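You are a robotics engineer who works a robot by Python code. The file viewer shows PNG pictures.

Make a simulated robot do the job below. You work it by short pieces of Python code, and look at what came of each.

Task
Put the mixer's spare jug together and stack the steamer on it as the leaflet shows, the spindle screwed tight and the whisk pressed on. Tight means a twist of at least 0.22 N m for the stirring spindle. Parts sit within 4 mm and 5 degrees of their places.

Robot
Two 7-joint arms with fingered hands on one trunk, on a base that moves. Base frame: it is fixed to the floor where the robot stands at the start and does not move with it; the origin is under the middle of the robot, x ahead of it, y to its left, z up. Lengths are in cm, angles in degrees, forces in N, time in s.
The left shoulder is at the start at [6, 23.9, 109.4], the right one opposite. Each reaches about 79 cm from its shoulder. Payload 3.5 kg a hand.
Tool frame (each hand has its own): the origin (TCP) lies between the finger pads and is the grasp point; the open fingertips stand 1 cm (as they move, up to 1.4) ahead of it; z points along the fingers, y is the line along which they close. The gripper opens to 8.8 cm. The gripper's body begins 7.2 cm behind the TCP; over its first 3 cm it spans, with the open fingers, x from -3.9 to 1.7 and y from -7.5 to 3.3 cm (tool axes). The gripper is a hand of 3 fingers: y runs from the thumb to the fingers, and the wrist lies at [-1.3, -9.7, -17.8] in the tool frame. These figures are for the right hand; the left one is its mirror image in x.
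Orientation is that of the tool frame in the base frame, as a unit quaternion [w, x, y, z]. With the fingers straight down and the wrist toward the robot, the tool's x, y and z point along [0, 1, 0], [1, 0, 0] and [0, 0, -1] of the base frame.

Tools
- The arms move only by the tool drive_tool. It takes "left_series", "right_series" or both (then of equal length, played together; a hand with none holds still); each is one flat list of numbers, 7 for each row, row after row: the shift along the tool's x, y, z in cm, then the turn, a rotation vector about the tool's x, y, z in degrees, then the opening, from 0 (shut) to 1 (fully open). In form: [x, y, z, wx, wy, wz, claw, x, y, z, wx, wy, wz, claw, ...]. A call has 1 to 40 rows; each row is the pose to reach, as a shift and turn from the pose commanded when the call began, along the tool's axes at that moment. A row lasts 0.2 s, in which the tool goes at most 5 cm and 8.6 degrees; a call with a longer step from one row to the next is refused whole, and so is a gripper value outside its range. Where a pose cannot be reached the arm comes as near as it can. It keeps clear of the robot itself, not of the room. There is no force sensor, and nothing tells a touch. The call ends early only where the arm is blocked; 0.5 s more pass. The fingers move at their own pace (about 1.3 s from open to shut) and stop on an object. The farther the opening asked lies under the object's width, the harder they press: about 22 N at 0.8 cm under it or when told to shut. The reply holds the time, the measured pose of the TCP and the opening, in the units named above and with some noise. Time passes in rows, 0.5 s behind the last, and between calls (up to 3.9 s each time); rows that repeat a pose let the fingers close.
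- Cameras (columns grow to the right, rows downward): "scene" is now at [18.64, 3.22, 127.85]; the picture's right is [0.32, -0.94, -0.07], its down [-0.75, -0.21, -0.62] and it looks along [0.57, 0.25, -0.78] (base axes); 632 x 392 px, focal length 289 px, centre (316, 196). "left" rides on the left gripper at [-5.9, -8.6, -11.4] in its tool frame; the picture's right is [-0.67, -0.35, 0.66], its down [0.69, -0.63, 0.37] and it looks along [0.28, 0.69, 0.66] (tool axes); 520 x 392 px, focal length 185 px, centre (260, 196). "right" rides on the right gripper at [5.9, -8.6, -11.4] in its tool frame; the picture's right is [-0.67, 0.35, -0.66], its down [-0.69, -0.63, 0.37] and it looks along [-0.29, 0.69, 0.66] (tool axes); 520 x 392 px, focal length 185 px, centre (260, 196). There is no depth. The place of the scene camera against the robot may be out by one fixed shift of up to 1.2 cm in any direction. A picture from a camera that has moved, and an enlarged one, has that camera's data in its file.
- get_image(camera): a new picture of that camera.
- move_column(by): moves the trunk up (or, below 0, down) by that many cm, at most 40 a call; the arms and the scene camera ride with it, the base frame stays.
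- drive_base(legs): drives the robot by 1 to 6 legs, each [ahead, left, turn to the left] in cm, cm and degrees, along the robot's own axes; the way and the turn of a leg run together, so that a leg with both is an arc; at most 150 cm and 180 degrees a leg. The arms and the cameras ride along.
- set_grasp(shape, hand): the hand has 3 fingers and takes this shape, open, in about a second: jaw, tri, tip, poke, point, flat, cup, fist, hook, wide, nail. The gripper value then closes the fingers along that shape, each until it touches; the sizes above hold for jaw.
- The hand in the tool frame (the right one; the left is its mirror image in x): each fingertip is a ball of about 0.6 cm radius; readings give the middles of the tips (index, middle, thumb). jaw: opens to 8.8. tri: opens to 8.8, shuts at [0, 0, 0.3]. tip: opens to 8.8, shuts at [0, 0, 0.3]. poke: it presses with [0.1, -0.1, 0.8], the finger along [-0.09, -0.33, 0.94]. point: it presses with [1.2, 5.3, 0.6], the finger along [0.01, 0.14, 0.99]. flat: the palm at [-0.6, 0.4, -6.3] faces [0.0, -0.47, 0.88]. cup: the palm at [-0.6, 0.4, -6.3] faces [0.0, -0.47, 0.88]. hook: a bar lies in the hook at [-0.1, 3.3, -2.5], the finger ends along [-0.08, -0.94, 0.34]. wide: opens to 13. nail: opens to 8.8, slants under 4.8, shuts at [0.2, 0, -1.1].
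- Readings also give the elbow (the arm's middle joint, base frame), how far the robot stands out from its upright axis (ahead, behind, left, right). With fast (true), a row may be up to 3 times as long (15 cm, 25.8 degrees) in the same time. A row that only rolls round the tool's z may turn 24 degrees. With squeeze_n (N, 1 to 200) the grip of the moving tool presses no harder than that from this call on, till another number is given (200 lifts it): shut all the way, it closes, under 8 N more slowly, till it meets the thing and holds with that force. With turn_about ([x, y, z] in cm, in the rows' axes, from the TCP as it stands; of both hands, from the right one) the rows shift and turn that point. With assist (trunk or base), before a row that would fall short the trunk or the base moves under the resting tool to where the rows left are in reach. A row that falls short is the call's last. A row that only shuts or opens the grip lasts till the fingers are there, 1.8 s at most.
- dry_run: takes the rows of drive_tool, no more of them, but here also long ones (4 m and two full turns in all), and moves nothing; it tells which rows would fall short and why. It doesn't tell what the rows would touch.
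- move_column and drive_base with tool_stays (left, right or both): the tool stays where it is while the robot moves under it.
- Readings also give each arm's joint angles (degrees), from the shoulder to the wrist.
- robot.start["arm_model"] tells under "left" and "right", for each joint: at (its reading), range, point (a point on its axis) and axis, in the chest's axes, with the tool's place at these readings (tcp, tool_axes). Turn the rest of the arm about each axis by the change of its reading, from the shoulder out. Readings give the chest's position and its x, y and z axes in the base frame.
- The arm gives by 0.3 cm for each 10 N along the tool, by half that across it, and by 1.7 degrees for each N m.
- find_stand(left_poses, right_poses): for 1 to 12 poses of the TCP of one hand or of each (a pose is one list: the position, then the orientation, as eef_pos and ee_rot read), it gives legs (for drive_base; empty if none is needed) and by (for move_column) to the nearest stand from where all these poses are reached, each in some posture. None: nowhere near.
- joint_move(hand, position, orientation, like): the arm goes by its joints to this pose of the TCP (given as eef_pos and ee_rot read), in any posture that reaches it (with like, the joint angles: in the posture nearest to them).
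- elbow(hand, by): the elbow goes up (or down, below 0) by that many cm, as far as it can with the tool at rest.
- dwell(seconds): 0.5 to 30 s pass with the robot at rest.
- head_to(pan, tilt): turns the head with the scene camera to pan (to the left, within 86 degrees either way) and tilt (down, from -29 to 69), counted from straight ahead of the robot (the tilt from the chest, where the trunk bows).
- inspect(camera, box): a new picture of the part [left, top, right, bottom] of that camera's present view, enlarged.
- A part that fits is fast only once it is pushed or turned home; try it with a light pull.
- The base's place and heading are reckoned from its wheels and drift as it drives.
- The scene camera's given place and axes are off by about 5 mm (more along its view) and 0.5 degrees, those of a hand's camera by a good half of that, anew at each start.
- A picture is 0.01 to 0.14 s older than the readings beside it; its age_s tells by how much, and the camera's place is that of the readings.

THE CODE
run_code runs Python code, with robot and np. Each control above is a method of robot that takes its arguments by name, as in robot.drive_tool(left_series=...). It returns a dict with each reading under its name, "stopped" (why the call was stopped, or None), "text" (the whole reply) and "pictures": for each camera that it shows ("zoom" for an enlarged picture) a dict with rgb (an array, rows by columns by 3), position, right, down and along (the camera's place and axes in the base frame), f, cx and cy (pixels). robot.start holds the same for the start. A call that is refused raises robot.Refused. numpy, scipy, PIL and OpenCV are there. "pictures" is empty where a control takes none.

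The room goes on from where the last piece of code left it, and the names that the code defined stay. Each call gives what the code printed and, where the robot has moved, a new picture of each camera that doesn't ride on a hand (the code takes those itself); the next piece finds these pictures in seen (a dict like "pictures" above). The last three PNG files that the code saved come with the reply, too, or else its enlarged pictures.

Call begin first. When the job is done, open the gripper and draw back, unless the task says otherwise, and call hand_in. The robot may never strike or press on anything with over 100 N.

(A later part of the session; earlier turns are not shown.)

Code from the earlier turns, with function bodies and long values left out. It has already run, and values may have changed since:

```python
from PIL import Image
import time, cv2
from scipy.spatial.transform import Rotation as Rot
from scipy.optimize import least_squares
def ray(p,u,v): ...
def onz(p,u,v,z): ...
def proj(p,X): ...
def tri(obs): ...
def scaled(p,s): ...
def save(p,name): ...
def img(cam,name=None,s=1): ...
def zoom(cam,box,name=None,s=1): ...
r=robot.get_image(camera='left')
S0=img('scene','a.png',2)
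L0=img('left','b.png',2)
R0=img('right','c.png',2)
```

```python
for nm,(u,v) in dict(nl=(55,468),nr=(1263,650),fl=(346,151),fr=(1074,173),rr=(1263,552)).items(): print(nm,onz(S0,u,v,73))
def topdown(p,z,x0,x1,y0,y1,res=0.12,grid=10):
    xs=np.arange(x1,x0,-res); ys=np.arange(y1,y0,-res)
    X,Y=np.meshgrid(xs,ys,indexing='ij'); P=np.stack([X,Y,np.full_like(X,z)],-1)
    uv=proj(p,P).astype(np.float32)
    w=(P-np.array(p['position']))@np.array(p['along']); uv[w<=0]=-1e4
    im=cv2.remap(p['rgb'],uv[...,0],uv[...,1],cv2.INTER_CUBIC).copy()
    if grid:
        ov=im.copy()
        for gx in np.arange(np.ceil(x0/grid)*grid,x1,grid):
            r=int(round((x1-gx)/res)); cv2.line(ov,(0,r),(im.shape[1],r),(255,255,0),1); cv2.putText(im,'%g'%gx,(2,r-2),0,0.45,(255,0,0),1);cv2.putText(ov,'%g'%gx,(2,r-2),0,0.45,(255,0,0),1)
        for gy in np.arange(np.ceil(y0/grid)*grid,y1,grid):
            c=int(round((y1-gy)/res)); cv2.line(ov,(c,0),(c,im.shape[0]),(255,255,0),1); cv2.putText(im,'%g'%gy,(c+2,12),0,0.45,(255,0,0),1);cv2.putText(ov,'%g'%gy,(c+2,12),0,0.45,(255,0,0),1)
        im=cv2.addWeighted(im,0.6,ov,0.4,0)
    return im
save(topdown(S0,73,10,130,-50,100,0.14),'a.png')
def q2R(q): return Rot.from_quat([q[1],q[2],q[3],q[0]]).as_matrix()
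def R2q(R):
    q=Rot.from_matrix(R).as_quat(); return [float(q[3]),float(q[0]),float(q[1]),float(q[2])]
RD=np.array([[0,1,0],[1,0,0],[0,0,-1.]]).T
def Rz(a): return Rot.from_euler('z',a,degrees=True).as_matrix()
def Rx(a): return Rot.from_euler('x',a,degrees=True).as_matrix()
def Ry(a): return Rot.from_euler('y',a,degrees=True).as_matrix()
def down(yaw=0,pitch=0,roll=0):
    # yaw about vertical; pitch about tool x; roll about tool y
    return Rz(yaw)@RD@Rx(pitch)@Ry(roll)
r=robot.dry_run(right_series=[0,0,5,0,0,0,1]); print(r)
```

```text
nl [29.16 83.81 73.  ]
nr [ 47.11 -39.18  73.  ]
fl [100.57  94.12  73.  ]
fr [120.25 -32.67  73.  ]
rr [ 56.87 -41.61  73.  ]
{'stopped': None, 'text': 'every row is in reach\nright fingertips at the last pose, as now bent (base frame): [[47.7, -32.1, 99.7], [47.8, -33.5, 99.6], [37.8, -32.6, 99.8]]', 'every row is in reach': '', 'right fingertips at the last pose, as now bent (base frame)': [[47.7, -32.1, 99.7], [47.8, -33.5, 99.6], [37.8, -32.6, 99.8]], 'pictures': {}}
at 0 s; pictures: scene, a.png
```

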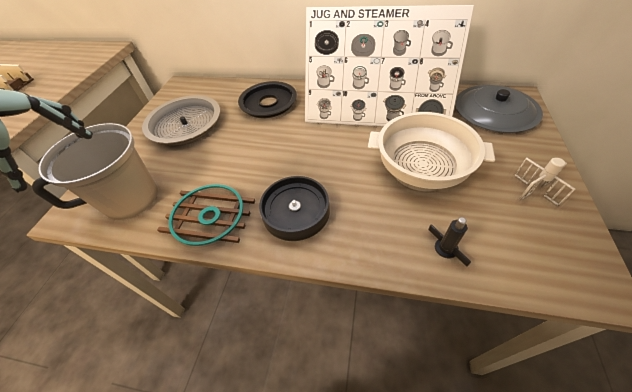

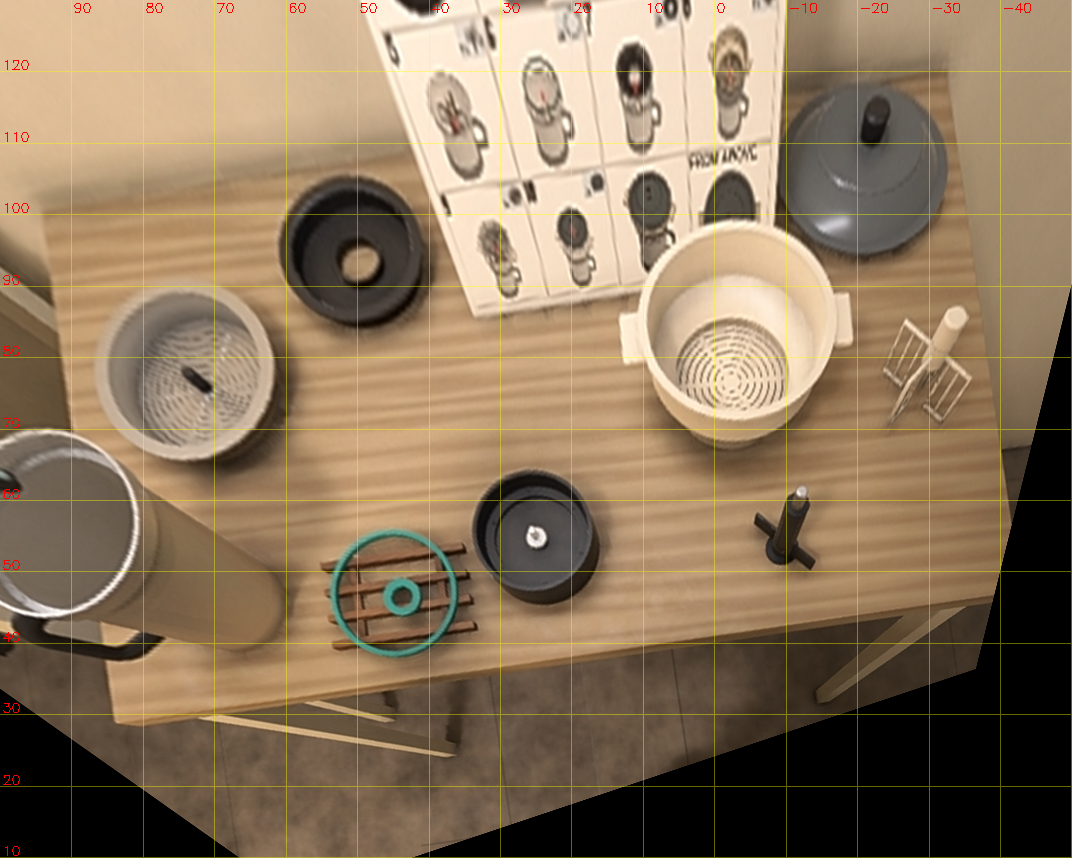

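```python
ST=dict(robot.start); CMD={}
def upd(r):
    for k,v in r.items():
        if k not in('pictures','text'): ST[k]=v
    if r.get('stopped'): print('STOPPED:',r['stopped'])
    return r
def meas(h): return np.array(ST[h+'_eef_pos'],float), q2R(ST[h+'_ee_rot'])
def sync(h=None):
    for k in ([h] if h else ['left','right']):
        p,R=meas(k); g=CMD[k][2] if k in CMD else 1.0
        CMD[k]=(p,R,g)
sync()
def ang(Ra,Rb): return np.degrees(np.linalg.norm(Rot.from_matrix(Ra.T@Rb).as_rotvec()))
def fill(cur,w):
    w=list(w)+[None]*(3-len(w))
    return (cur[0] if w[0] is None else np.array(w[0],float), cur[1] if w[1] is None else w[1], cur[2] if w[2] is None else w[2])
def nseg(a,b,lin,an): return max(1,int(np.ceil(max(np.linalg.norm(b[0]-a[0])/lin,ang(a[1],b[1])/an)-1e-6)))
def interp(a,b,n):
    rv=Rot.from_matrix(a[1].T@b[1]).as_rotvec()
    return [(a[0]+(b[0]-a[0])*t, a[1]@Rot.from_rotvec(rv*t).as_matrix(), b[2] if abs(b[2]-a[2])<1e-9 else a[2]+(b[2]-a[2])*t) for t in np.arange(1,n+1)/n]
def plan(L=None,R=None,lin=3,an=7):
    W={h:w for h,w in (('left',L),('right',R)) if w is not None}
    W={h:([w] if isinstance(w,tuple) else list(w)) for h,w in W.items()}
    m=max(len(w) for w in W.values()); cur={h:CMD[h] for h in W}; out={h:[] for h in W}
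    for i in range(m):
        nx={h:(fill(cur[h],W[h][i]) if i<len(W[h]) else cur[h]) for h in W}
        n=max(nseg(cur[h],nx[h],lin,an) for h in W)
        for h in W: out[h]+=interp(cur[h],nx[h],n); cur[h]=nx[h]
    return out
def torows(h,ps):
    p0,R0_,_=CMD[h]; s=[]
    for p,R,g in ps:
        s+=list(R0_.T@(p-p0))+list(np.degrees(Rot.from_matrix(R0_.T@R).as_rotvec()))+[min(1,max(0,g))]
    return [round(float(x),4) for x in s]
KNOWN=('clock','left_','right_','trunk travel','robot x','stands out','chest','head pan')
def extra(r): return [l for l in r['text'].split('\n') if not l.startswith(KNOWN)]
def rep(hs=('left','right')):
    for h in hs:
        p,R=meas(h); c=CMD[h]
        print(h,'p',p,'err',p-c[0],'rot err',np.degrees(Rot.from_matrix(R@c[1].T).as_rotvec()),'gap',ST[h+'_finger_gap'],'J',ST[h+'_joint angles'])
def run(out,quiet=False,**kw):
    n=len(next(iter(out.values()))); i=0
    while i<n:
        j=min(n,i+40)
        # keep each call's total turn under 150 deg
        for h in out:
            for k in range(i,j):
                if ang(CMD[h][1],out[h][k][1])>150: j=max(i+1,k); break
        r=upd(robot.drive_tool(**{h+'_series':torows(h,out[h][i:j]) for h in out},**kw))
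        e=extra(r)
        if e: print(e)
        for h in out: CMD[h]=out[h][j-1]
        if r.get('stopped'):
            rep(out.keys())
            for h in out: sync(h)
            return r
        i=j
    if not quiet: rep(out.keys())
    return r
def mv(L=None,R=None,lin=3,an=7,quiet=False,**kw): return run(plan(L,R,lin,an),quiet,**kw)
def mh(h,w,**kw): return mv(**{'L' if h=='left' else 'R':w},**kw)
def dry(L=None,R=None,lin=6,an=15):
    out=plan(L,R,lin,an)
    r=robot.dry_run(**{h+'_series':torows(h,out[h][:40]) for h in out})
    print(len(next(iter(out.values()))),'rows:',[l for l in r['text'].split('\n') if 'fingertips at' not in l]); return r
r=upd(robot.head_to(pan=0,tilt=69)); print(r['text']); img('scene','a.png')
r=upd(robot.head_to(pan=70,tilt=55)); img('scene','b.png')
r=upd(robot.head_to(pan=-60,tilt=45)); img('scene','c.png')
r=upd(robot.head_to(pan=10,tilt=42))
```

```text
clock: 1.3
left_eef_pos: [33.25, 45.1, 103.68]
left_ee_rot: [0.0, 0.707, 0.707, 0.0]
left_finger_gap: 8.75
left_shape: jaw
left_fingertips: [[-0.54, 4.92, 0.14], [0.92, 5.05, 0.29], [0.06, -5.01, 0.18]]
left_joint angles: [-36.7, 76.8, 75.8, 128.1, 122.2, -96.5, 49.1]
left_elbow: [-1.31, 53.2, 108.66]
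right_eef_pos: [42.92, -32.58, 104.75]
right_ee_rot: [-0.001, 0.707, 0.707, 0.0]
right_finger_gap: 8.77
right_shape: jaw
right_fingertips: [[0.46, 4.94, 0.19], [-0.91, 4.96, 0.31], [-0.03, -5.12, 0.06]]
right_joint angles: [77.0, 113.8, -46.0, 132.6, -110.8, 76.9, -152.0]
right_elbow: [10.58, -51.68, 120.92]
trunk travel left (down, up): [-17.5, 28.0]
robot x, y, heading: [0.16, -0.31, 0.1]
stands out: [49.3, 23.0, 59.6, 59.3]
chest position: [3.34, 0.05, 109.43]
chest axes: [[0.9784, -0.0001, -0.2066], [0.0, 1.0, -0.0003], [0.2066, 0.0003, 0.9784]]
head pan, tilt: [0.1, 68.8]
at 7 s; pictures: scene, a.png, b.png, c.png
```

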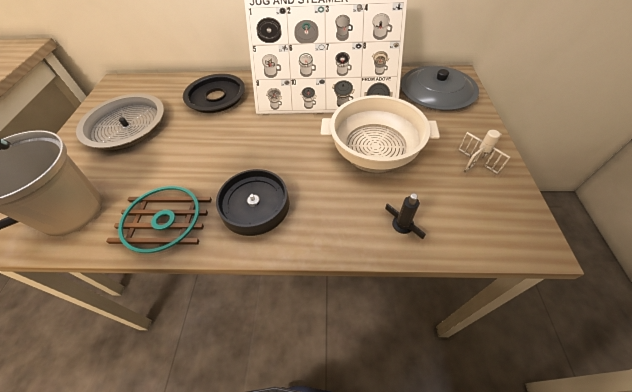

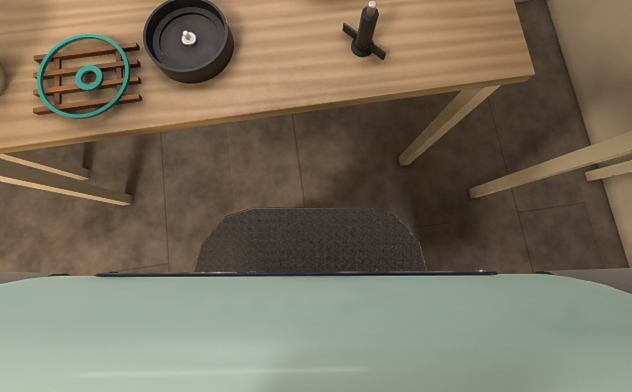

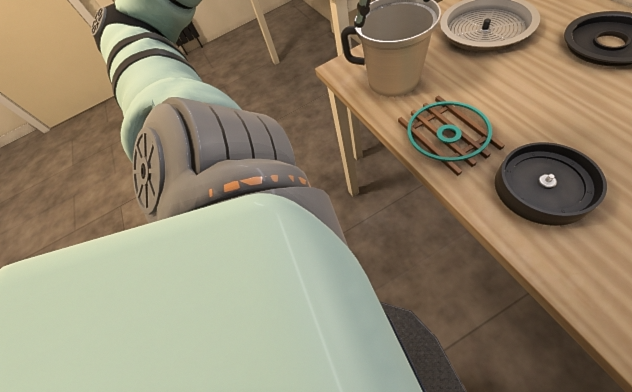

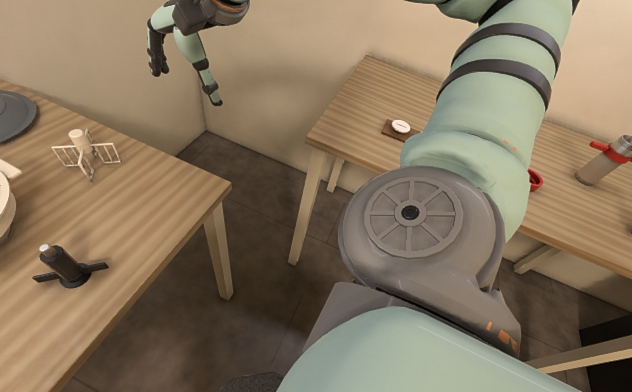

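```python
r=upd(robot.drive_base(legs=[[2,20,8.4]])); print(r['text']); sync()
r=upd(robot.head_to(pan=0,tilt=42))
S1=img('scene','a.png',2)
```

```text
clock: 9.5
left_eef_pos: [26.64, 69.85, 103.6]
left_ee_rot: [0.0, 0.653, 0.757, -0.001]
left_finger_gap: 8.75
left_shape: jaw
left_fingertips: [[-0.54, 4.92, 0.14], [0.92, 5.05, 0.29], [0.06, -5.01, 0.18]]
left_joint angles: [-36.7, 76.8, 75.8, 128.0, 122.2, -96.5, 49.1]
left_elbow: [-8.68, 72.54, 108.99]
right_eef_pos: [47.63, -5.44, 104.79]
right_ee_rot: [0.0, 0.652, 0.758, -0.001]
right_finger_gap: 8.77
right_shape: jaw
right_fingertips: [[0.46, 4.94, 0.19], [-0.91, 4.96, 0.31], [-0.03, -5.12, 0.06]]
right_joint angles: [77.0, 113.8, -45.9, 132.7, -110.8, 76.9, -152.0]
right_elbow: [18.8, -29.41, 120.98]
trunk travel left (down, up): [-17.5, 28.0]
robot x, y, heading: [0.69, 20.27, 8.8]
stands out: [49.3, 25.3, 59.7, 59.1]
chest position: [3.79, 20.88, 109.49]
chest axes: [[0.9676, 0.145, -0.2068], [-0.1485, 0.9889, -0.0017], [0.2043, 0.0324, 0.9784]]
head pan, tilt: [10.1, 42.0]
at 11 s; pictures: scene, a.png
```

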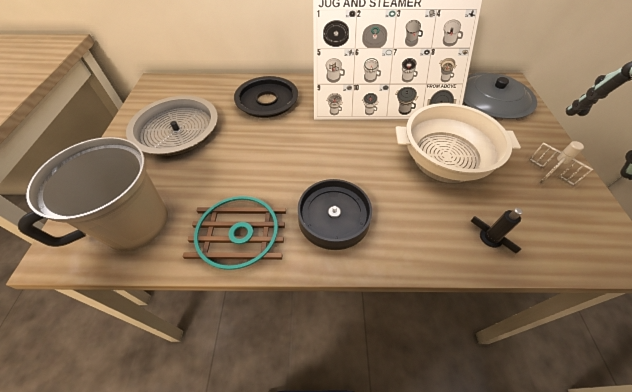

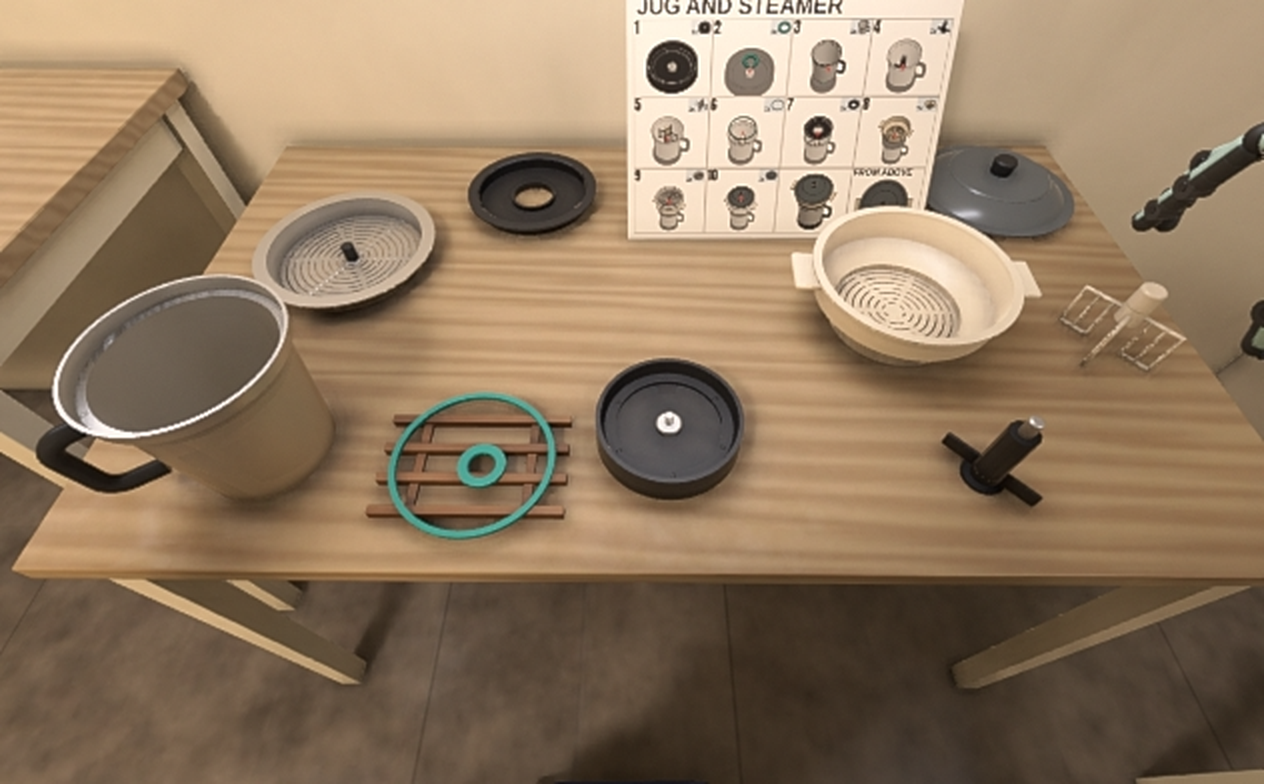

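```python
t=time.time()
p=zoom('left',[0,0,260,196]); print(time.time()-t,p['rgb'].shape,p['f'],p['cx'],p['cy'],repr(p['position']),list(p['right']),list(p['along']))
p=zoom('left',[260,196,520,392]); print(time.time()-t,p['rgb'].shape,p['f'],p['cx'],p['cy'],repr(p['position']),list(p['right']),list(p['along']))
p=zoom('left',[200,150,280,210]); print(time.time()-t,p['rgb'].shape,p['f'],p['cx'],p['cy'])
p=img('left'); print(time.time()-t,p['rgb'].shape,p['f'],p['cx'],p['cy'],list(p['position']),list(p['right']),list(p['along']))
H=8.4
dry(L=([48,45,100],down(H-20)))
dry(L=([52,35,100],down(H-60)))
dry(R=([52,10,100],down(H+30)))
dry(R=([52,10,100],down(H+70)))
```

```text
0.6042609214782715 (392, 520, 3) 369.7 520.0 392.0 array([ 19.08,  62.65, 115.21]) [np.float64(-0.2459), np.float64(-0.7147), np.float64(-0.6548)] [np.float64(0.643), np.float64(0.3852), np.float64(-0.6619)]
1.3322346210479736 (392, 520, 3) 369.7 0.0 0.0 array([ 19.08,  62.65, 115.21]) [np.float64(-0.2459), np.float64(-0.7147), np.float64(-0.6548)] [np.float64(0.643), np.float64(0.3852), np.float64(-0.6619)]
1.8187272548675537 (392, 520, 3) 1201.4 390.0 300.0
2.2320315837860107 (392, 520, 3) 184.8 260.0 196.0 [np.float64(19.08), np.float64(62.65), np.float64(115.21)] [np.float64(-0.2459), np.float64(-0.7147), np.float64(-0.6548)] [np.float64(0.643), np.float64(0.3852), np.float64(-0.6619)]
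6 rows: ['every row is in reach']
8 rows: ['every row is in reach']
3 rows: ['every row is in reach']
5 rows: ['right hand would fall short: row 2, 3, 4, 5 (row 2: joint 7 at its end (1 is at the shoulder); short by 0.5 cm and 2.0 degrees; another posture of the arm reaches the last pose; with assist the robot looks for a place from which the rows are in reach)']
at 11 s; pictures: scene, 033_zoom.png, 034_zoom.png, 035_zoom.png
```

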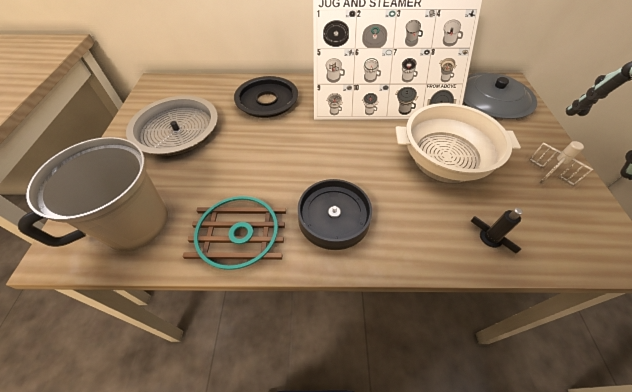

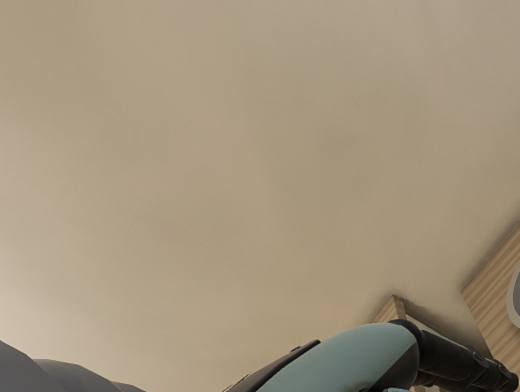

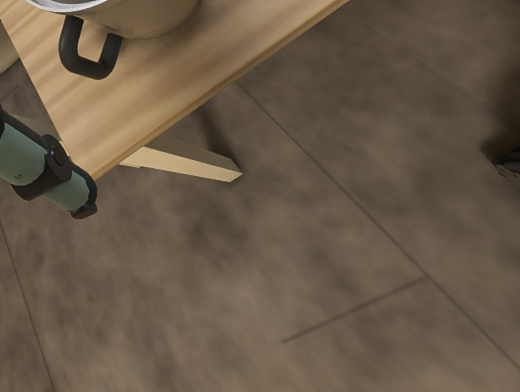

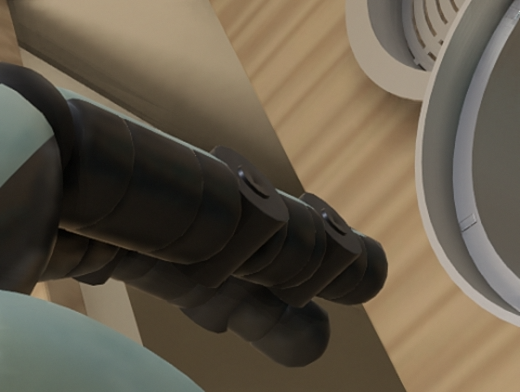

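```python
def _fix(p,cam):
    q=dict(p); q['cx']=p['cx']-.5; q['cy']=p['cy']-.5; q['cam']=cam
    for k in('position','right','down','along'): q[k]=np.array(p[k],float)
    q['raw']={k:q[k].copy() for k in('position','right','down','along')}
    q['clock']=ST['clock']
    if cam in CAL: applycal(q)
    return q
CAL={}
def camR(raw): 
    M=np.stack([raw['right'],raw['down'],raw['along']],1); U,_,Vt=np.linalg.svd(M); return U@Vt
def applycal(q,c=None):
    c=CAL[q['cam']] if c is None else c
    M=camR(q['raw']); q['position']=q['raw']['position']+M@c[:3]
    M=M@Rot.from_rotvec(np.radians(c[3:6])).as_matrix()
    q['right'],q['down'],q['along']=M[:,0],M[:,1],M[:,2]
    return q
def img(cam,name=None,s=1):
    p=_fix(robot.get_image(camera=cam)['pictures'][cam],cam)
    if s!=1: p=scaled(p,s)
    if name: save(p,name)
    return p
def zoom(cam,box,name=None,s=1):
    p=_fix(robot.inspect(camera=cam,box=[int(b) for b in box])['pictures']['zoom'],cam)
    if s!=1: p=scaled(p,s)
    if name: save(p,name)
    return p
def mosaic(cam,n=2):
    W,Hh=(632,392) if cam=='scene' else (520,392)
    rows=[];first=None
    for j in range(n):
        row=[]
        for i in range(n):
            p=zoom(cam,[W*i//n,Hh*j//n,W*(i+1)//n,Hh*(j+1)//n]); row.append(p['rgb'])
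            if first is None: first=p
        rows.append(np.hstack(row))
    q=dict(first); q['rgb']=np.vstack(rows); return q
def zat(cam,X,rad,name=None,s=1,base=None):
    b=base or img(cam); W,Hh=b['rgb'].shape[1],b['rgb'].shape[0]
    uv=proj(b,X)+.5; w=(np.array(X)-b['position'])@b['along']
    hh=max(rad*b['f']/w,Hh/12); hh=min(hh,Hh/2); hw=hh*W/Hh
    u=np.clip(uv[0],hw,W-hw); v=np.clip(uv[1],hh,Hh-hh)
    return zoom(cam,[max(0,round(u-hw)),max(0,round(v-hh)),min(W,round(u+hw)),min(Hh,round(v+hh))],name,s)
def sheet(ps,name,cols=2,w=640):
    ims=[Image.fromarray(p['rgb'] if isinstance(p,dict) else p) for p in ps]
    ims=[i.resize((w,int(i.height*w/i.width)),Image.LANCZOS) for i in ims]
    h=max(i.height for i in ims); rows=(len(ims)+cols-1)//cols
    S=Image.new('RGB',(w*cols,h*rows))
    for k,i in enumerate(ims): S.paste(i,((k%cols)*w,(k//cols)*h))
    S.save(name)
V=[]
def view(cam,n=2):
    upd(robot.dwell(seconds=0.5)); p=mosaic(cam,n); V.append(p); return p
mv(L=([40,62,104],down(H)),R=([48,0,102],down(H+10)))
view('left');view('right')
mv(L=([50,48,101],down(H-25)),R=([55,-8,100],down(H-20)))
view('left');view('right')
mv(L=([56,52,101],down(H-55,-15)),R=([58,2,100],down(H+20,-15)))
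view('left');view('right')
sheet(V,'a.png',3,520)
```

```text
["left joints allow a turn about the tool's z of: [60.0, -90.0]", "right joints allow a turn about the tool's z of: [360.0, -10.0]"]
left p [ 39.88  61.8  104.29] err [-0.12 -0.2   0.29] rot err [-0.09  0.07  0.04] gap 8.75 J [-33.5, 108.5, 61.7, 120.2, 110.7, -77.0, 64.2]
right p [ 48.04  -0.09 102.12] err [ 0.04 -0.09  0.12] rot err [-0.07 -0.09 -0.01] gap 8.77 J [76.1, 103.3, -45.5, 134.8, -116.9, 77.6, -151.4]
["left joints allow a turn about the tool's z of: [50.0, -40.0]", "right joints allow a turn about the tool's z of: [340.0, -30.0]"]
left p [ 49.86  47.96 101.3 ] err [-0.14 -0.04  0.3 ] rot err [-0.02 -0.16  0.02] gap 8.75 J [-45.1, 138.6, 63.5, 106.5, 113.2, -48.8, 43.0]
right p [ 54.81  -8.05 100.18] err [-0.19 -0.05  0.18] rot err [ 0.06 -0.25  0.15] gap 8.77 J [73.7, 99.7, -50.1, 123.0, -134.7, 89.8, -137.5]
["left joints allow a turn about the tool's z of: [0.0, -30.0]", "right joints allow a turn about the tool's z of: [360.0, -10.0]"]
left p [ 56.04  51.78 101.17] err [ 0.04 -0.22  0.17] rot err [ 0.38 -0.    0.45] gap 8.75 J [-67.2, 140.0, 76.3, 80.9, 162.7, -45.2, -40.4]
right p [ 57.98   1.71 100.1 ] err [-0.02 -0.29  0.1 ] rot err [-0.1   0.06 -0.18] gap 8.77 J [67.8, 93.1, -47.9, 121.5, -124.6, 52.9, -153.9]
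at 21 s; pictures: scene, a.png
```

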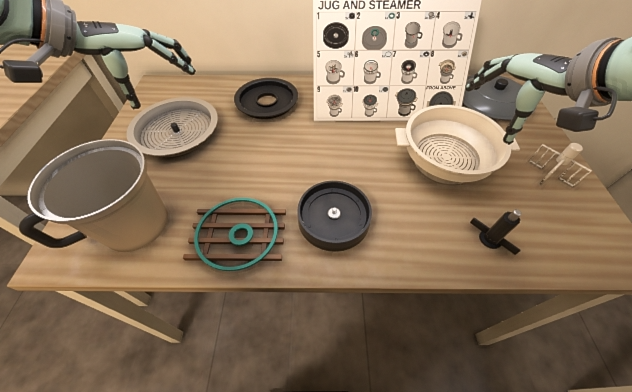

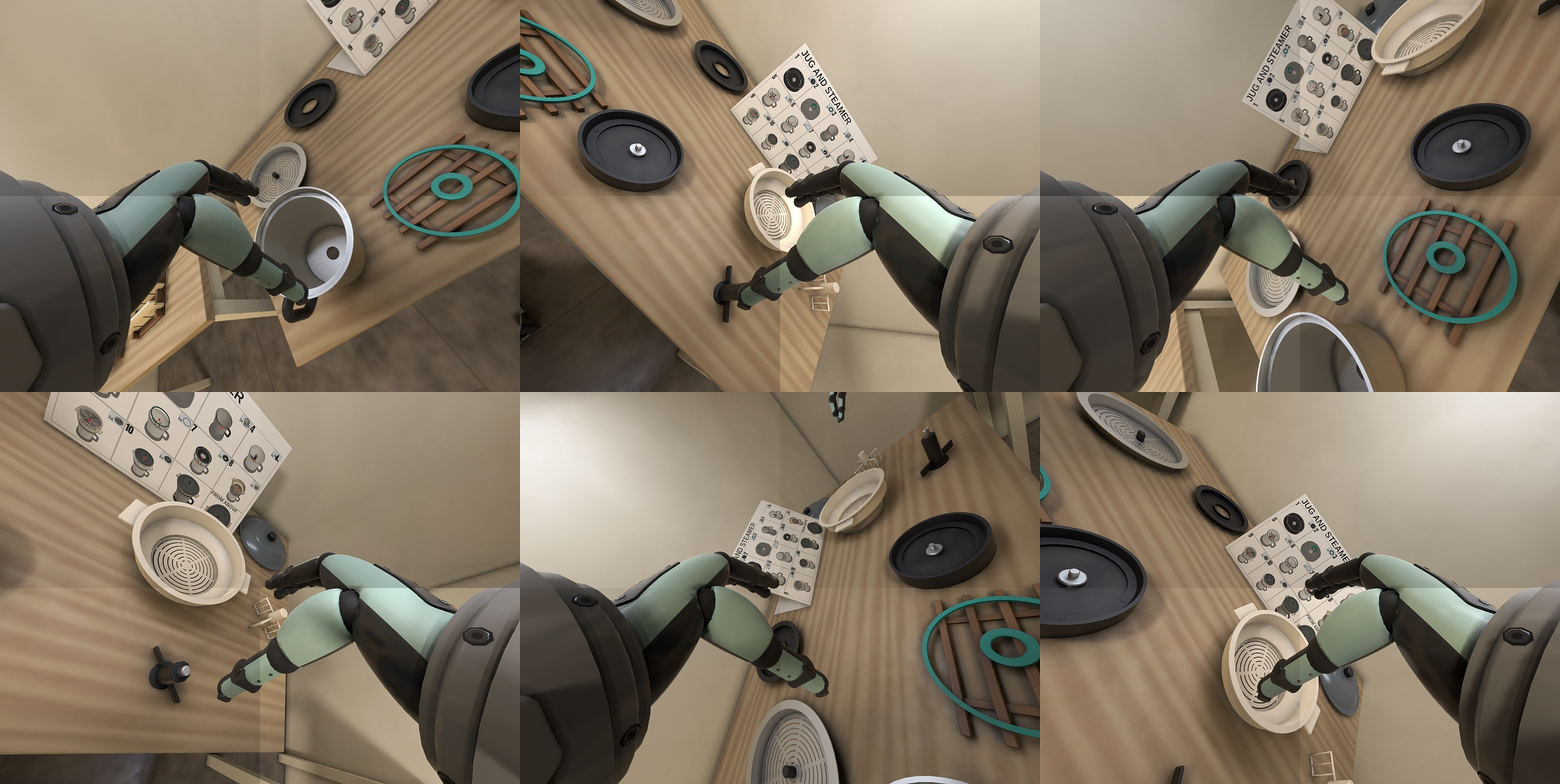

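```python
AM=robot.start['arm_model']
def fk(h,J,chest=None):
    m=AM[h]; R=np.eye(3); t=np.zeros(3); pts=[]
    for i in range(7):
        a=np.array(m['axis'][i]); a=a/np.linalg.norm(a); c=np.array(m['point'][i])
        pts.append(R@c+t)
        Ri=Rot.from_rotvec(a*np.radians(J[i]-m['at'][i])).as_matrix()
        t=R@(c-Ri@c)+t; R=R@Ri
    cp,C=chest or (np.array(ST['chest position']),np.array(ST['chest axes']).T)
    return cp+C@(R@np.array(m['tcp'])+t), C@R@np.array(m['tool_axes']).T, np.array([cp+C@p for p in pts])
for h in('left','right'):
    p,R,pts=fk(h,ST[h+'_joint angles']); print(h,p-meas(h)[0],ang(R,meas(h)[1]),pts[3],ST[h+'_elbow'])
def ik(h,p,R,J0,chest=None,wreg=0.002):
    rg=np.array(AM[h]['range']); J0=np.clip(J0,rg[:,0]+3.1,rg[:,1]-3.1)
    def f(J):
        q,Q,_=fk(h,J,chest); return np.r_[q-p,Rot.from_matrix(Q@R.T).as_rotvec()*20,(J-J0)*wreg]
    s=least_squares(f,J0,bounds=(rg[:,0]+3,rg[:,1]-3),max_nfev=60)
    return s.x,np.linalg.norm(s.fun[:6])
def iks(h,p,R,n=20,chest=None):
    rg=np.array(AM[h]['range']); out=[]; rs=np.random.RandomState(0)
    for k in range(n):
        J,e=ik(h,np.array(p,float),R,rs.uniform(rg[:,0],rg[:,1]),chest,0.0005)
        if e<0.1: out.append(J)
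    out.sort(key=lambda J:-np.min(np.minimum(J-rg[:,0],rg[:,1]-J)))
    for J in out: print(np.round(J),'margin %.0f'%np.min(np.minimum(J-rg[:,0],rg[:,1]-J)),'elbow',fk(h,J,chest)[2][3])
    return out
_=iks('left',[45.5,42.3,76],down(H),16)
print()
_=iks('right',[53,24,86],down(H),16)
```

```text
left [-0.13 -0.04  0.28] 0.16535199051793614 [ 19.13  67.75 120.11] [18.81, 68.15, 120.04]
right [ 0.   -0.    0.19] 0.2506499595163091 [ 27.84 -28.06 114.54] [27.6, -28.01, 114.7]
[  20.    4.  -11.  119.   30. -110.   51.] margin 25 elbow [11.19 46.64 79.52]
[  26.   25.  -25.  120.   42. -109.   74.] margin 24 elbow [13.71 56.91 82.7 ]
[ 102.   53. -122.  121.   47.  -68.  140.] margin 23 elbow [ 31.06  61.93 114.08]
[ 19.   2. -10. 119. 138. 109. 159.] margin 13 elbow [11.07 45.67 79.46]
[  18.  -11.   -2.  119.   20. -106.   34.] margin 12 elbow [10.72 39.32 79.92]
[  30.   34.  -32.  120.  158.  107. -165.] margin 6 elbow [15.31 60.46 85.23]
[ 21.  12. -16. 120. 143. 110. 169.] margin 3 elbow [11.87 50.56 80.17]
[  29.   31.  -29.  120.  156.  108. -169.] margin 3 elbow [14.7  59.24 84.24]
[  18.  -20.    4.  119.   14. -102.   23.] margin 3 elbow [10.93 35.03 81.13]

[  51.   11.  -29.  108.   55. -135.   94.] margin 29 elbow [33.15  0.34 87.16]
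[ 112.   42. -105.  110. -146.   76.  -95.] margin 18 elbow [ 42.86  -3.73 117.81]
[  44.   -7.  -15.  108.   33. -132.   71.] margin 16 elbow [27.42  7.22 84.67]
[ 133.   30. -132.  109.   74.  -49.  137.] margin 15 elbow [ 39.17   4.   126.28]
[ 43.  -8. -15. 108. 117. 131. 154.] margin 15 elbow [27.14  7.59 84.65]
[ 107.   43. -100.  110. -150.   81.  -99.] margin 14 elbow [ 43.14  -4.73 115.88]
[ 105.   43.  -97.  110. -152.   83. -102.] margin 12 elbow [ 43.25  -5.21 114.79]
[ 49.   7. -25. 108. 129. 135. 168.] margin 4 elbow [31.79  1.9  86.22]
[  93.   43.  -83.  110. -161.   95. -114.] margin 3 elbow [ 43.26  -6.8  109.64]
[  93.   43.  -83.  110. -161.   95. -114.] margin 3 elbow [ 43.26  -6.8  109.64]
[  41.  -20.   -6.  107.   16. -124.   52.] margin 3 elbow [23.6  12.34 85.2 ]
[  41.  -20.   -6.  107.   16. -124.   52.] margin 3 elbow [23.6  12.34 85.2 ]
[  58.   22.  -39.  109.  151.  130. -169.] margin 3 elbow [36.91 -3.58 91.11]
[  58.   22.  -39.  109.  151.  130. -169.] margin 3 elbow [36.91 -3.58 91.11]
at 21 s; pictures: none, as the robot has not moved
```

```python
mv(L=([42,52,108],down(H)))
_=iks('left',[42,52,108],down(H),30)
```

```text
["left joints allow a turn about the tool's z of: [70.0, -70.0]"]
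left p [ 42.    52.09 108.11] err [0.   0.09 0.11] rot err [ 0.04 -0.48  0.04] gap 8.79 J [1.2, 133.7, 28.8, 122.4, 118.6, -62.1, 73.8]
[-11. 129.  43. 121. 117. -70.  77.] margin 18 elbow [  8.63  68.11 127.84]
[  82.   89.  -38.  128.  117. -106.   94.] margin 16 elbow [ 14.75  72.91 117.07]
[  89.   92.  -46.  128. -127.  101. -151.] margin 16 elbow [ 13.94  72.78 118.54]
[  91.   93.  -49.  128.  116. -100.   92.] margin 16 elbow [ 13.71  72.72 118.95]
[ 96.  94. -55. 128. 115. -97.  91.] margin 16 elbow [ 13.27  72.58 119.8 ]
[ 104.   95.  -65.  129. -122.   93. -147.] margin 15 elbow [ 12.67  72.33 121.01]
[132.  96. -96. 129. 112. -84.  86.] margin 15 elbow [ 11.27  71.41 124.08]
[ -3. 133.  33. 122. 118. -64.  75.] margin 14 elbow [  8.    66.82 129.52]
[  72.   82.  -24.  127. -140.  118. -161.] margin 11 elbow [ 16.82  72.8  113.58]
[162. -15. 132. 128.  71.  79.  81.] margin 8 elbow [ 22.17  25.17 129.46]
[  68.   77.  -17.  127. -149.  128. -168.] margin 4 elbow [ 18.49  72.3  111.01]
[  8. 144.  16. 122. 123. -49.  66.] margin 3 elbow [  6.7   62.43 133.63]
[  8. 144.  16. 122. 123. -49.  66.] margin 3 elbow [  6.7   62.43 133.63]
[   8.  144.   16.  122.  -82.   49. -140.] margin 3 elbow [  6.7   62.43 133.63]
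[167. -10. 138. 128.  71.  70.  84.] margin 3 elbow [ 20.49  26.4  132.16]
[  8. 144.  16. 122. 123. -49.  66.] margin 3 elbow [  6.7   62.43 133.63]
[167. -10. 138. 128.  71.  70.  84.] margin 3 elbow [ 20.49  26.4  132.16]
[   8.  144.   16.  122.  -82.   49. -140.] margin 3 elbow [  6.7   62.43 133.63]
[155. -20. 124. 128. -58. -89. -50.] margin 3 elbow [ 24.02  24.3  126.26]
at 23 s; pictures: scene
```

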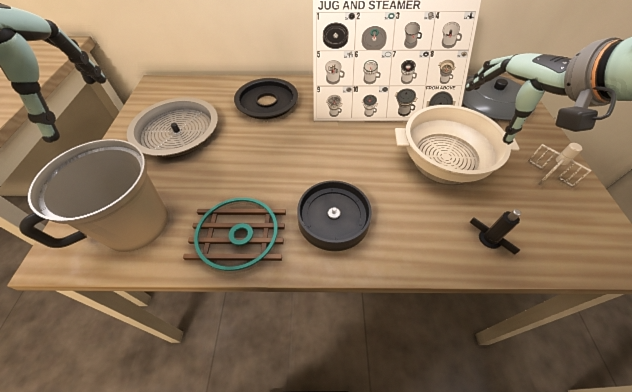

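```python
def jm(h,p,R,like=None):
    kw=dict(hand=h,position=[float(x) for x in p],orientation=R2q(R))
    if like is not None: kw['like']=[float(x) for x in like]
    r=upd(robot.joint_move(**kw)); print(extra(r)); CMD[h]=(np.array(p,float),R,CMD[h][2]); rep([h]); return r
jm('left',[42,52,108],down(H),[82,89,-38,128,117,-106,94])
KNOWN=KNOWN+('left joints allow','right joints allow')
mv(L=([52,40,96],down(H-20,0)),R=([55,-2,100],down(H)))
view('left')
mv(L=([56,36,92],down(H-60,-10)))
view('left')
mv(L=([52,38,92],down(H+10,-25)))
view('left')
mv(L=([55,42,98],down(H-30,15,10)))
view('left')
sheet(V[-4:],'a.png',2,640)
```

```text
[]
left p [ 42.04  52.15 107.74] err [ 0.04  0.15 -0.26] rot err [ 0.09 -0.07  0.04] gap 8.79 J [82.8, 89.7, -37.1, 127.9, 117.9, -106.8, 94.5]
left p [52.06 39.98 95.71] err [ 0.06 -0.02 -0.29] rot err [ 0.23 -0.11 -0.01] gap 8.79 J [76.0, 57.1, -46.8, 114.9, 89.2, -97.4, 79.0]
right p [54.87 -2.35 99.91] err [-0.13 -0.35 -0.09] rot err [-0.01  0.16  0.04] gap 8.77 J [76.2, 94.3, -50.8, 122.8, -128.3, 82.2, -149.1]
left p [56.19 36.   92.09] err [0.19 0.   0.09] rot err [-0.16  0.18  0.38] gap 8.79 J [65.8, 47.0, -37.8, 97.4, 97.1, -73.0, 12.6]
left p [52.1  37.92 91.88] err [ 0.1  -0.08 -0.12] rot err [ 0.16  0.14 -0.03] gap 8.79 J [53.0, 28.8, -39.9, 124.4, 42.6, -132.8, 109.7]
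left p [55.02 41.98 98.08] err [ 0.02 -0.02  0.08] rot err [-0.09  0.12  0.07] gap 8.79 J [76.1, 37.2, -28.8, 94.3, 105.3, -137.4, 67.7]
at 37 s; pictures: scene, a.png
```

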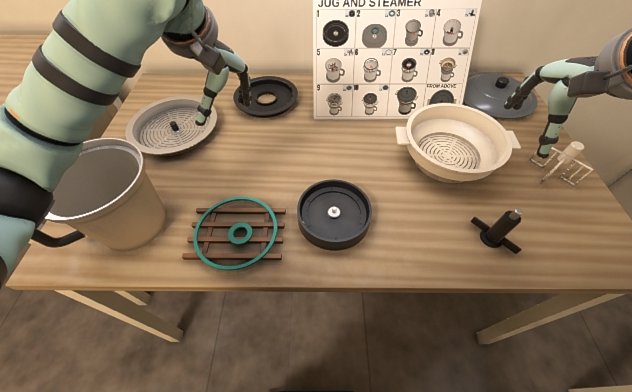

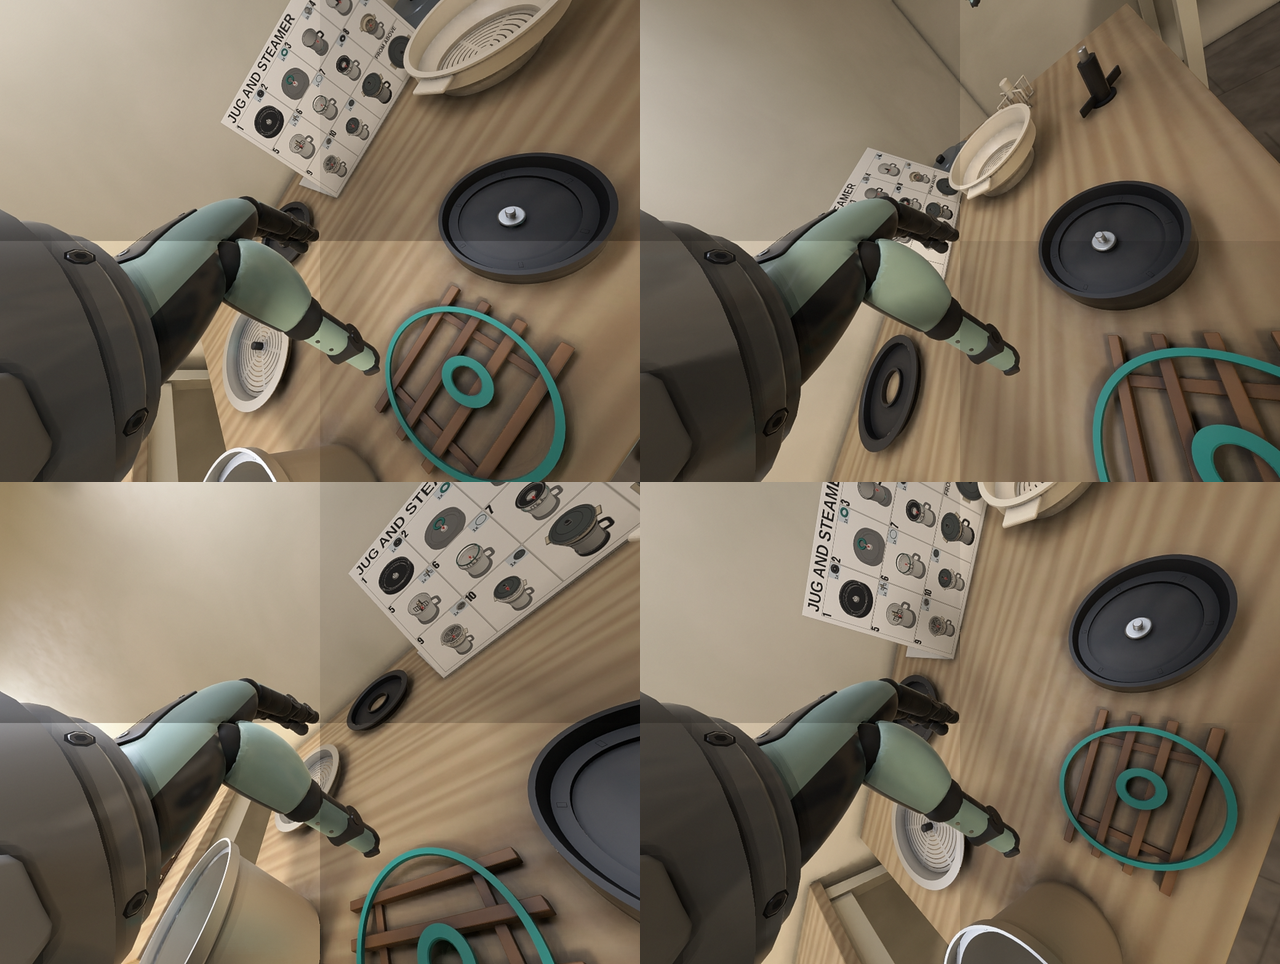

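```python
def rep(hs=('left','right')):
    for h in hs:
        p,R=meas(h); c=CMD[h]
        print(h,'p',p,'err',p-c[0],'rot err',np.degrees(Rot.from_matrix(R@c[1].T).as_rotvec()),'gap',ST[h+'_finger_gap'],'J',[round(j) for j in ST[h+'_joint angles']],'elb',[round(j) for j in ST[h+'_elbow']])
mv(L=([45,62,110],down(H)))
view('left')
jm('right',[52,5,102],down(H+20),[90,60,-70,120,-125,95,-120])
dry(R=([54,16,95],down(H+20)))
mv(R=([54,16,95],down(H+20)))
view('right')
mv(R=([58,22,93],down(H+60,-10)))
view('right')
mv(R=([55,26,97],down(H+35,15,-10)))
view('right')
mv(R=([52,14,94],down(H-10,-20)))
view('right')
mv(R=([55,0,100],down(H)))
view('right')
sheet(V[-6:],'a.png',3,520)
view('scene')
```

```text
left p [ 45.22  62.   110.01] err [0.22 0.   0.01] rot err [-0.31 -0.19 -0.05] gap 8.79 J [60, 75, -1, 110, 122, -132, 83] elb [18, 73, 108]
[]
right p [ 52.11   5.12 101.86] err [ 0.11  0.12 -0.14] rot err [-0.18 -0.3   0.01] gap 8.77 J [92, 91, -62, 126, -118, 76, -158] elb [30, -26, 118]
3 rows: ['every row is in reach']
right p [54.11 16.01 95.02] err [0.11 0.01 0.02] rot err [-0.12 -0.2   0.01] gap 8.75 J [92, 67, -70, 119, -138, 80, -142] elb [39, -17, 114]
right p [57.85 22.17 92.95] err [-0.15  0.17 -0.05] rot err [-0.31 -0.02  0.07] gap 8.75 J [138, 44, -146, 98, -119, -20, -108] elb [38, -4, 129]
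['right hand out of reach, approached as far as the arm can: row 3 (row 3: joint 3, 5 at its end (1 is at the shoulder); short by 0.6 cm and 4.0 degrees)']
right p [56.66 23.97 94.42] err [ 1.66 -2.03 -2.58] rot err [15.79 -3.49 14.29] gap 8.75 J [145, 35, -147, 99, -161, -11, -54] elb [36, 1, 132]
['right hand out of reach, approached as far as the arm can: row 7 (row 7: joint 5 at its end (1 is at the shoulder); short by 1.3 cm and 6.0 degrees)']
right p [56.93 16.2  90.21] err [ 4.93  2.2  -3.79] rot err [ 7.32  3.39 29.23] gap 8.75 J [70, 67, -61, 122, -164, 62, -124] elb [36, -21, 106]
['right hand out of reach, approached as far as the arm can: row 5 (row 5: joint 7 at its end (1 is at the shoulder); short by 1.3 cm and 2.0 degrees)']
right p [64.44  7.62 93.31] err [ 9.44  7.62 -6.69] rot err [ 8.69 -1.08 26.21] gap 8.75 J [91, 74, -80, 95, -100, 46, -172] elb [36, -21, 114]
at 54 s; pictures: scene, a.png
```

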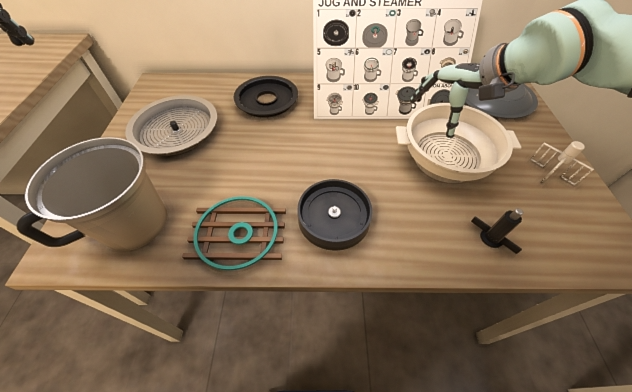

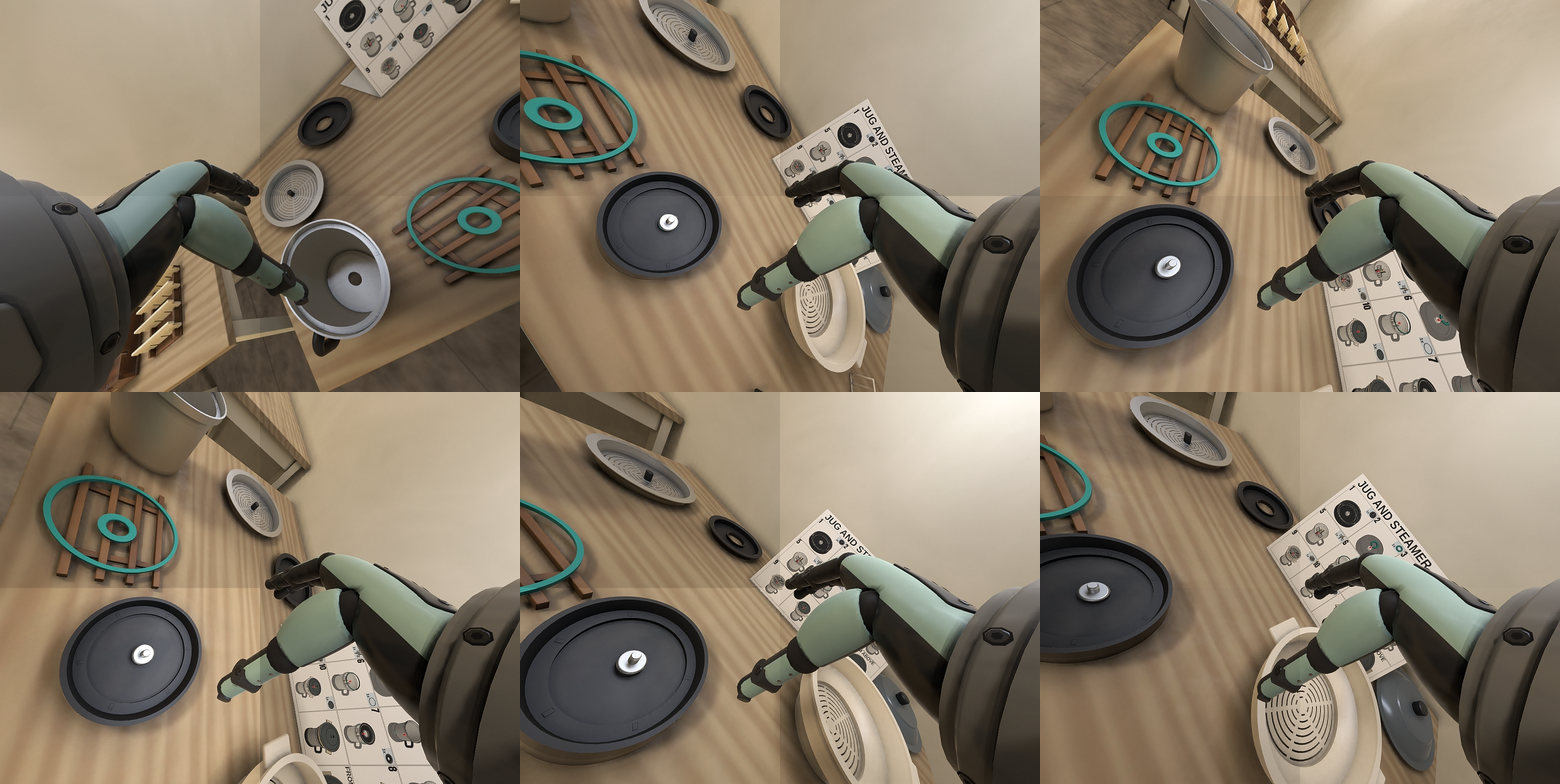

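```python
class Short(Exception): pass
def run(out,quiet=False,check=True,**kw):
    n=len(next(iter(out.values()))); i=0
    while i<n:
        j=min(n,i+40)
        for h in out:
            for k in range(i,j):
                if ang(CMD[h][1],out[h][k][1])>170: j=max(i+1,k); break
        ser={h+'_series':torows(h,out[h][i:j]) for h in out}
        if check:
            d=robot.dry_run(**ser)
            if 'every row is in reach' not in d['text']: raise Short('dry: '+d['text'])
        r=upd(robot.drive_tool(**ser,**kw))
        e=extra(r)
        if e: print(e)
        for h in out: CMD[h]=out[h][j-1]
        if r.get('stopped') or 'out of reach' in r['text'] or 'blocked' in r['text']:
            rep(out.keys())
            for h in out: sync(h)
            raise Short(str(r.get('stopped'))+str(e))
        i=j
    if not quiet: rep(out.keys())
    return r
sync('right')
def cmdcheck(h):
    d=robot.dry_run(**{h+'_series':[0,0,0,0,0,0,CMD[h][2]]})
    k=[k for k in d if 'fingertips at' in k and k.startswith(h)][0]
    p,R,_=CMD[h]; print(h,'cmd diff',np.array(d[k])-(p+np.array(ST[h+'_fingertips'])@R.T))
cmdcheck('right'); cmdcheck('left')
mv(R=([56,0,104],None))
_=iks('right',[52,0,104],down(H),30)
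```

```text
right cmd diff [[-0.26  0.2  -0.14]
 [-0.15  0.19 -0.14]
 [-0.15  0.27 -0.18]]
left cmd diff [[-0.05  0.02 -0.06]
 [-0.06 -0.05 -0.01]
 [ 0.07 -0.03  0.08]]
Traceback (most recent call last):
  File "code17", line 31, in <module>
    mv(R=([56,0,104],None))
    ~~^^^^^^^^^^^^^^^^^^^^^
  File "code9", line 61, in mv
    def mv(L=None,R=None,lin=3,an=7,quiet=False,**kw): return run(plan(L,R,lin,an),quiet,**kw)
                                                              ~~~^^^^^^^^^^^^^^^^^^^^^^^^^^^^^
  File "code17", line 13, in run
    if 'every row is in reach' not in d['text']: raise Short('dry: '+d['text'])
                                                 ^^^^^^^^^^^^^^^^^^^^^^^^^^^^^^
Short: dry: right hand would fall short: row 3, 4, 5, 6 (row 3: joint 7 at its end (1 is at the shoulder); short by 1.5 cm and 1.0 degrees; another posture of the arm reaches the last pose; with assist the robot looks for a place from which the rows are in reach)
right fingertips at the last pose, as now bent (base frame): [[59.5, 3.3, 104.1], [60.4, 2.3, 103.8], [51.6, -2.6, 103.3]]
at 54 s; pictures: scene
```

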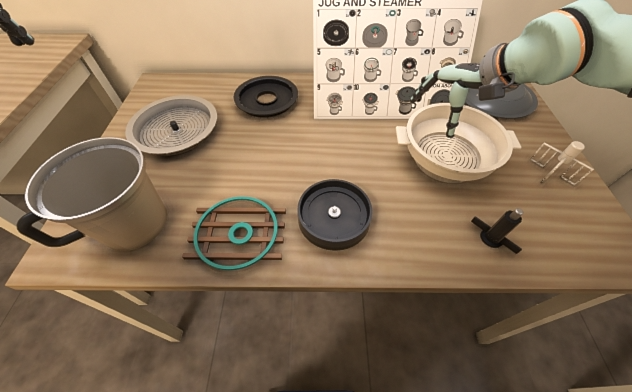

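```python
mv(R=([58,2,105],down(H-10)))
_=iks('right',[52,0,106],down(H),30)
```

```text
right p [ 57.66   2.17 104.99] err [-0.34  0.17 -0.01] rot err [ 0.08 -0.08 -0.02] gap 8.75 J [114, 86, -84, 115, -128, 89, -138] elb [32, -23, 122]
[  62.   75.  -13.  124.  117. -125.   96.] margin 20 elbow [ 32.73 -24.95 108.54]
[-20. 127.  48. 118. 113. -69.  74.] margin 20 elbow [ 23.6  -24.15 125.79]
[  75.   90.  -34.  124.  112. -102.   88.] margin 20 elbow [ 29.5  -26.76 115.18]
[  83.   93.  -44.  125. -127.   96. -153.] margin 19 elbow [ 28.59 -26.86 117.14]
[ 84.  93. -45. 125. 111. -96.  86.] margin 19 elbow [ 28.53 -26.87 117.26]
[ 86.  94. -48. 125. 111. -95.  85.] margin 19 elbow [ 28.36 -26.87 117.63]
[ 107.   97.  -73.  126. -121.   86. -148.] margin 18 elbow [ 27.07 -26.62 120.56]
[124.  98. -92. 126. 108. -81.  81.] margin 18 elbow [ 26.29 -26.29 122.36]
[155. -12. 130. 125.  74.  80.  78.] margin 11 elbow [ 26.24  20.53 128.19]
[  0. 138.  21. 119. 117. -53.  67.] margin 9 elbow [ 21.37 -20.79 130.65]
[  66.   83.  -21.  124. -141.  114. -163.] margin 9 elbow [ 31.18 -26.11 111.7 ]
[163.  -6. 138. 125.  74.  68.  81.] margin 7 elbow [ 24.64  18.18 132.02]
[101. -20.  66. 126.  50. 158.  47.] margin 3 elbow [ 35.33  19.03 106.42]
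[ 100.  -19.   65.  126.   11. -161.    8.] margin 3 elbow [ 35.49  18.77 106.03]
[   4.  144.   14.  119.  -82.   45. -142.] margin 3 elbow [ 20.36 -18.47 132.81]
[142. -20. 113. 126. -47. -99. -47.] margin 3 elbow [ 28.87  22.49 121.83]
[  63.   78.  -15.  124. -148.  121. -169.] margin 3 elbow [ 32.26 -25.36 109.51]
[  4. 144.  14. 119. 121. -45.  61.] margin 3 elbow [ 20.36 -18.47 132.81]
[   4.  144.   14.  119.  -82.   45. -142.] margin 3 elbow [ 20.37 -18.47 132.81]
[  4. 144.  14. 119. 121. -45.  61.] margin 3 elbow [ 20.36 -18.47 132.81]
[ 100.  -19.   65.  126.   11. -161.    8.] margin 3 elbow [ 35.49  18.77 106.02]
[167.  -0. 144. 125.  74.  59.  83.] margin 3 elbow [ 23.6   16.05 134.45]
[ 102.  -20.   67.  126.    6. -156.    3.] margin 3 elbow [ 35.23  19.18 106.65]
[ 102.  -20.   67.  126.    6. -156.    3.] margin 3 elbow [ 35.23  19.18 106.64]
at 56 s; pictures: scene
```

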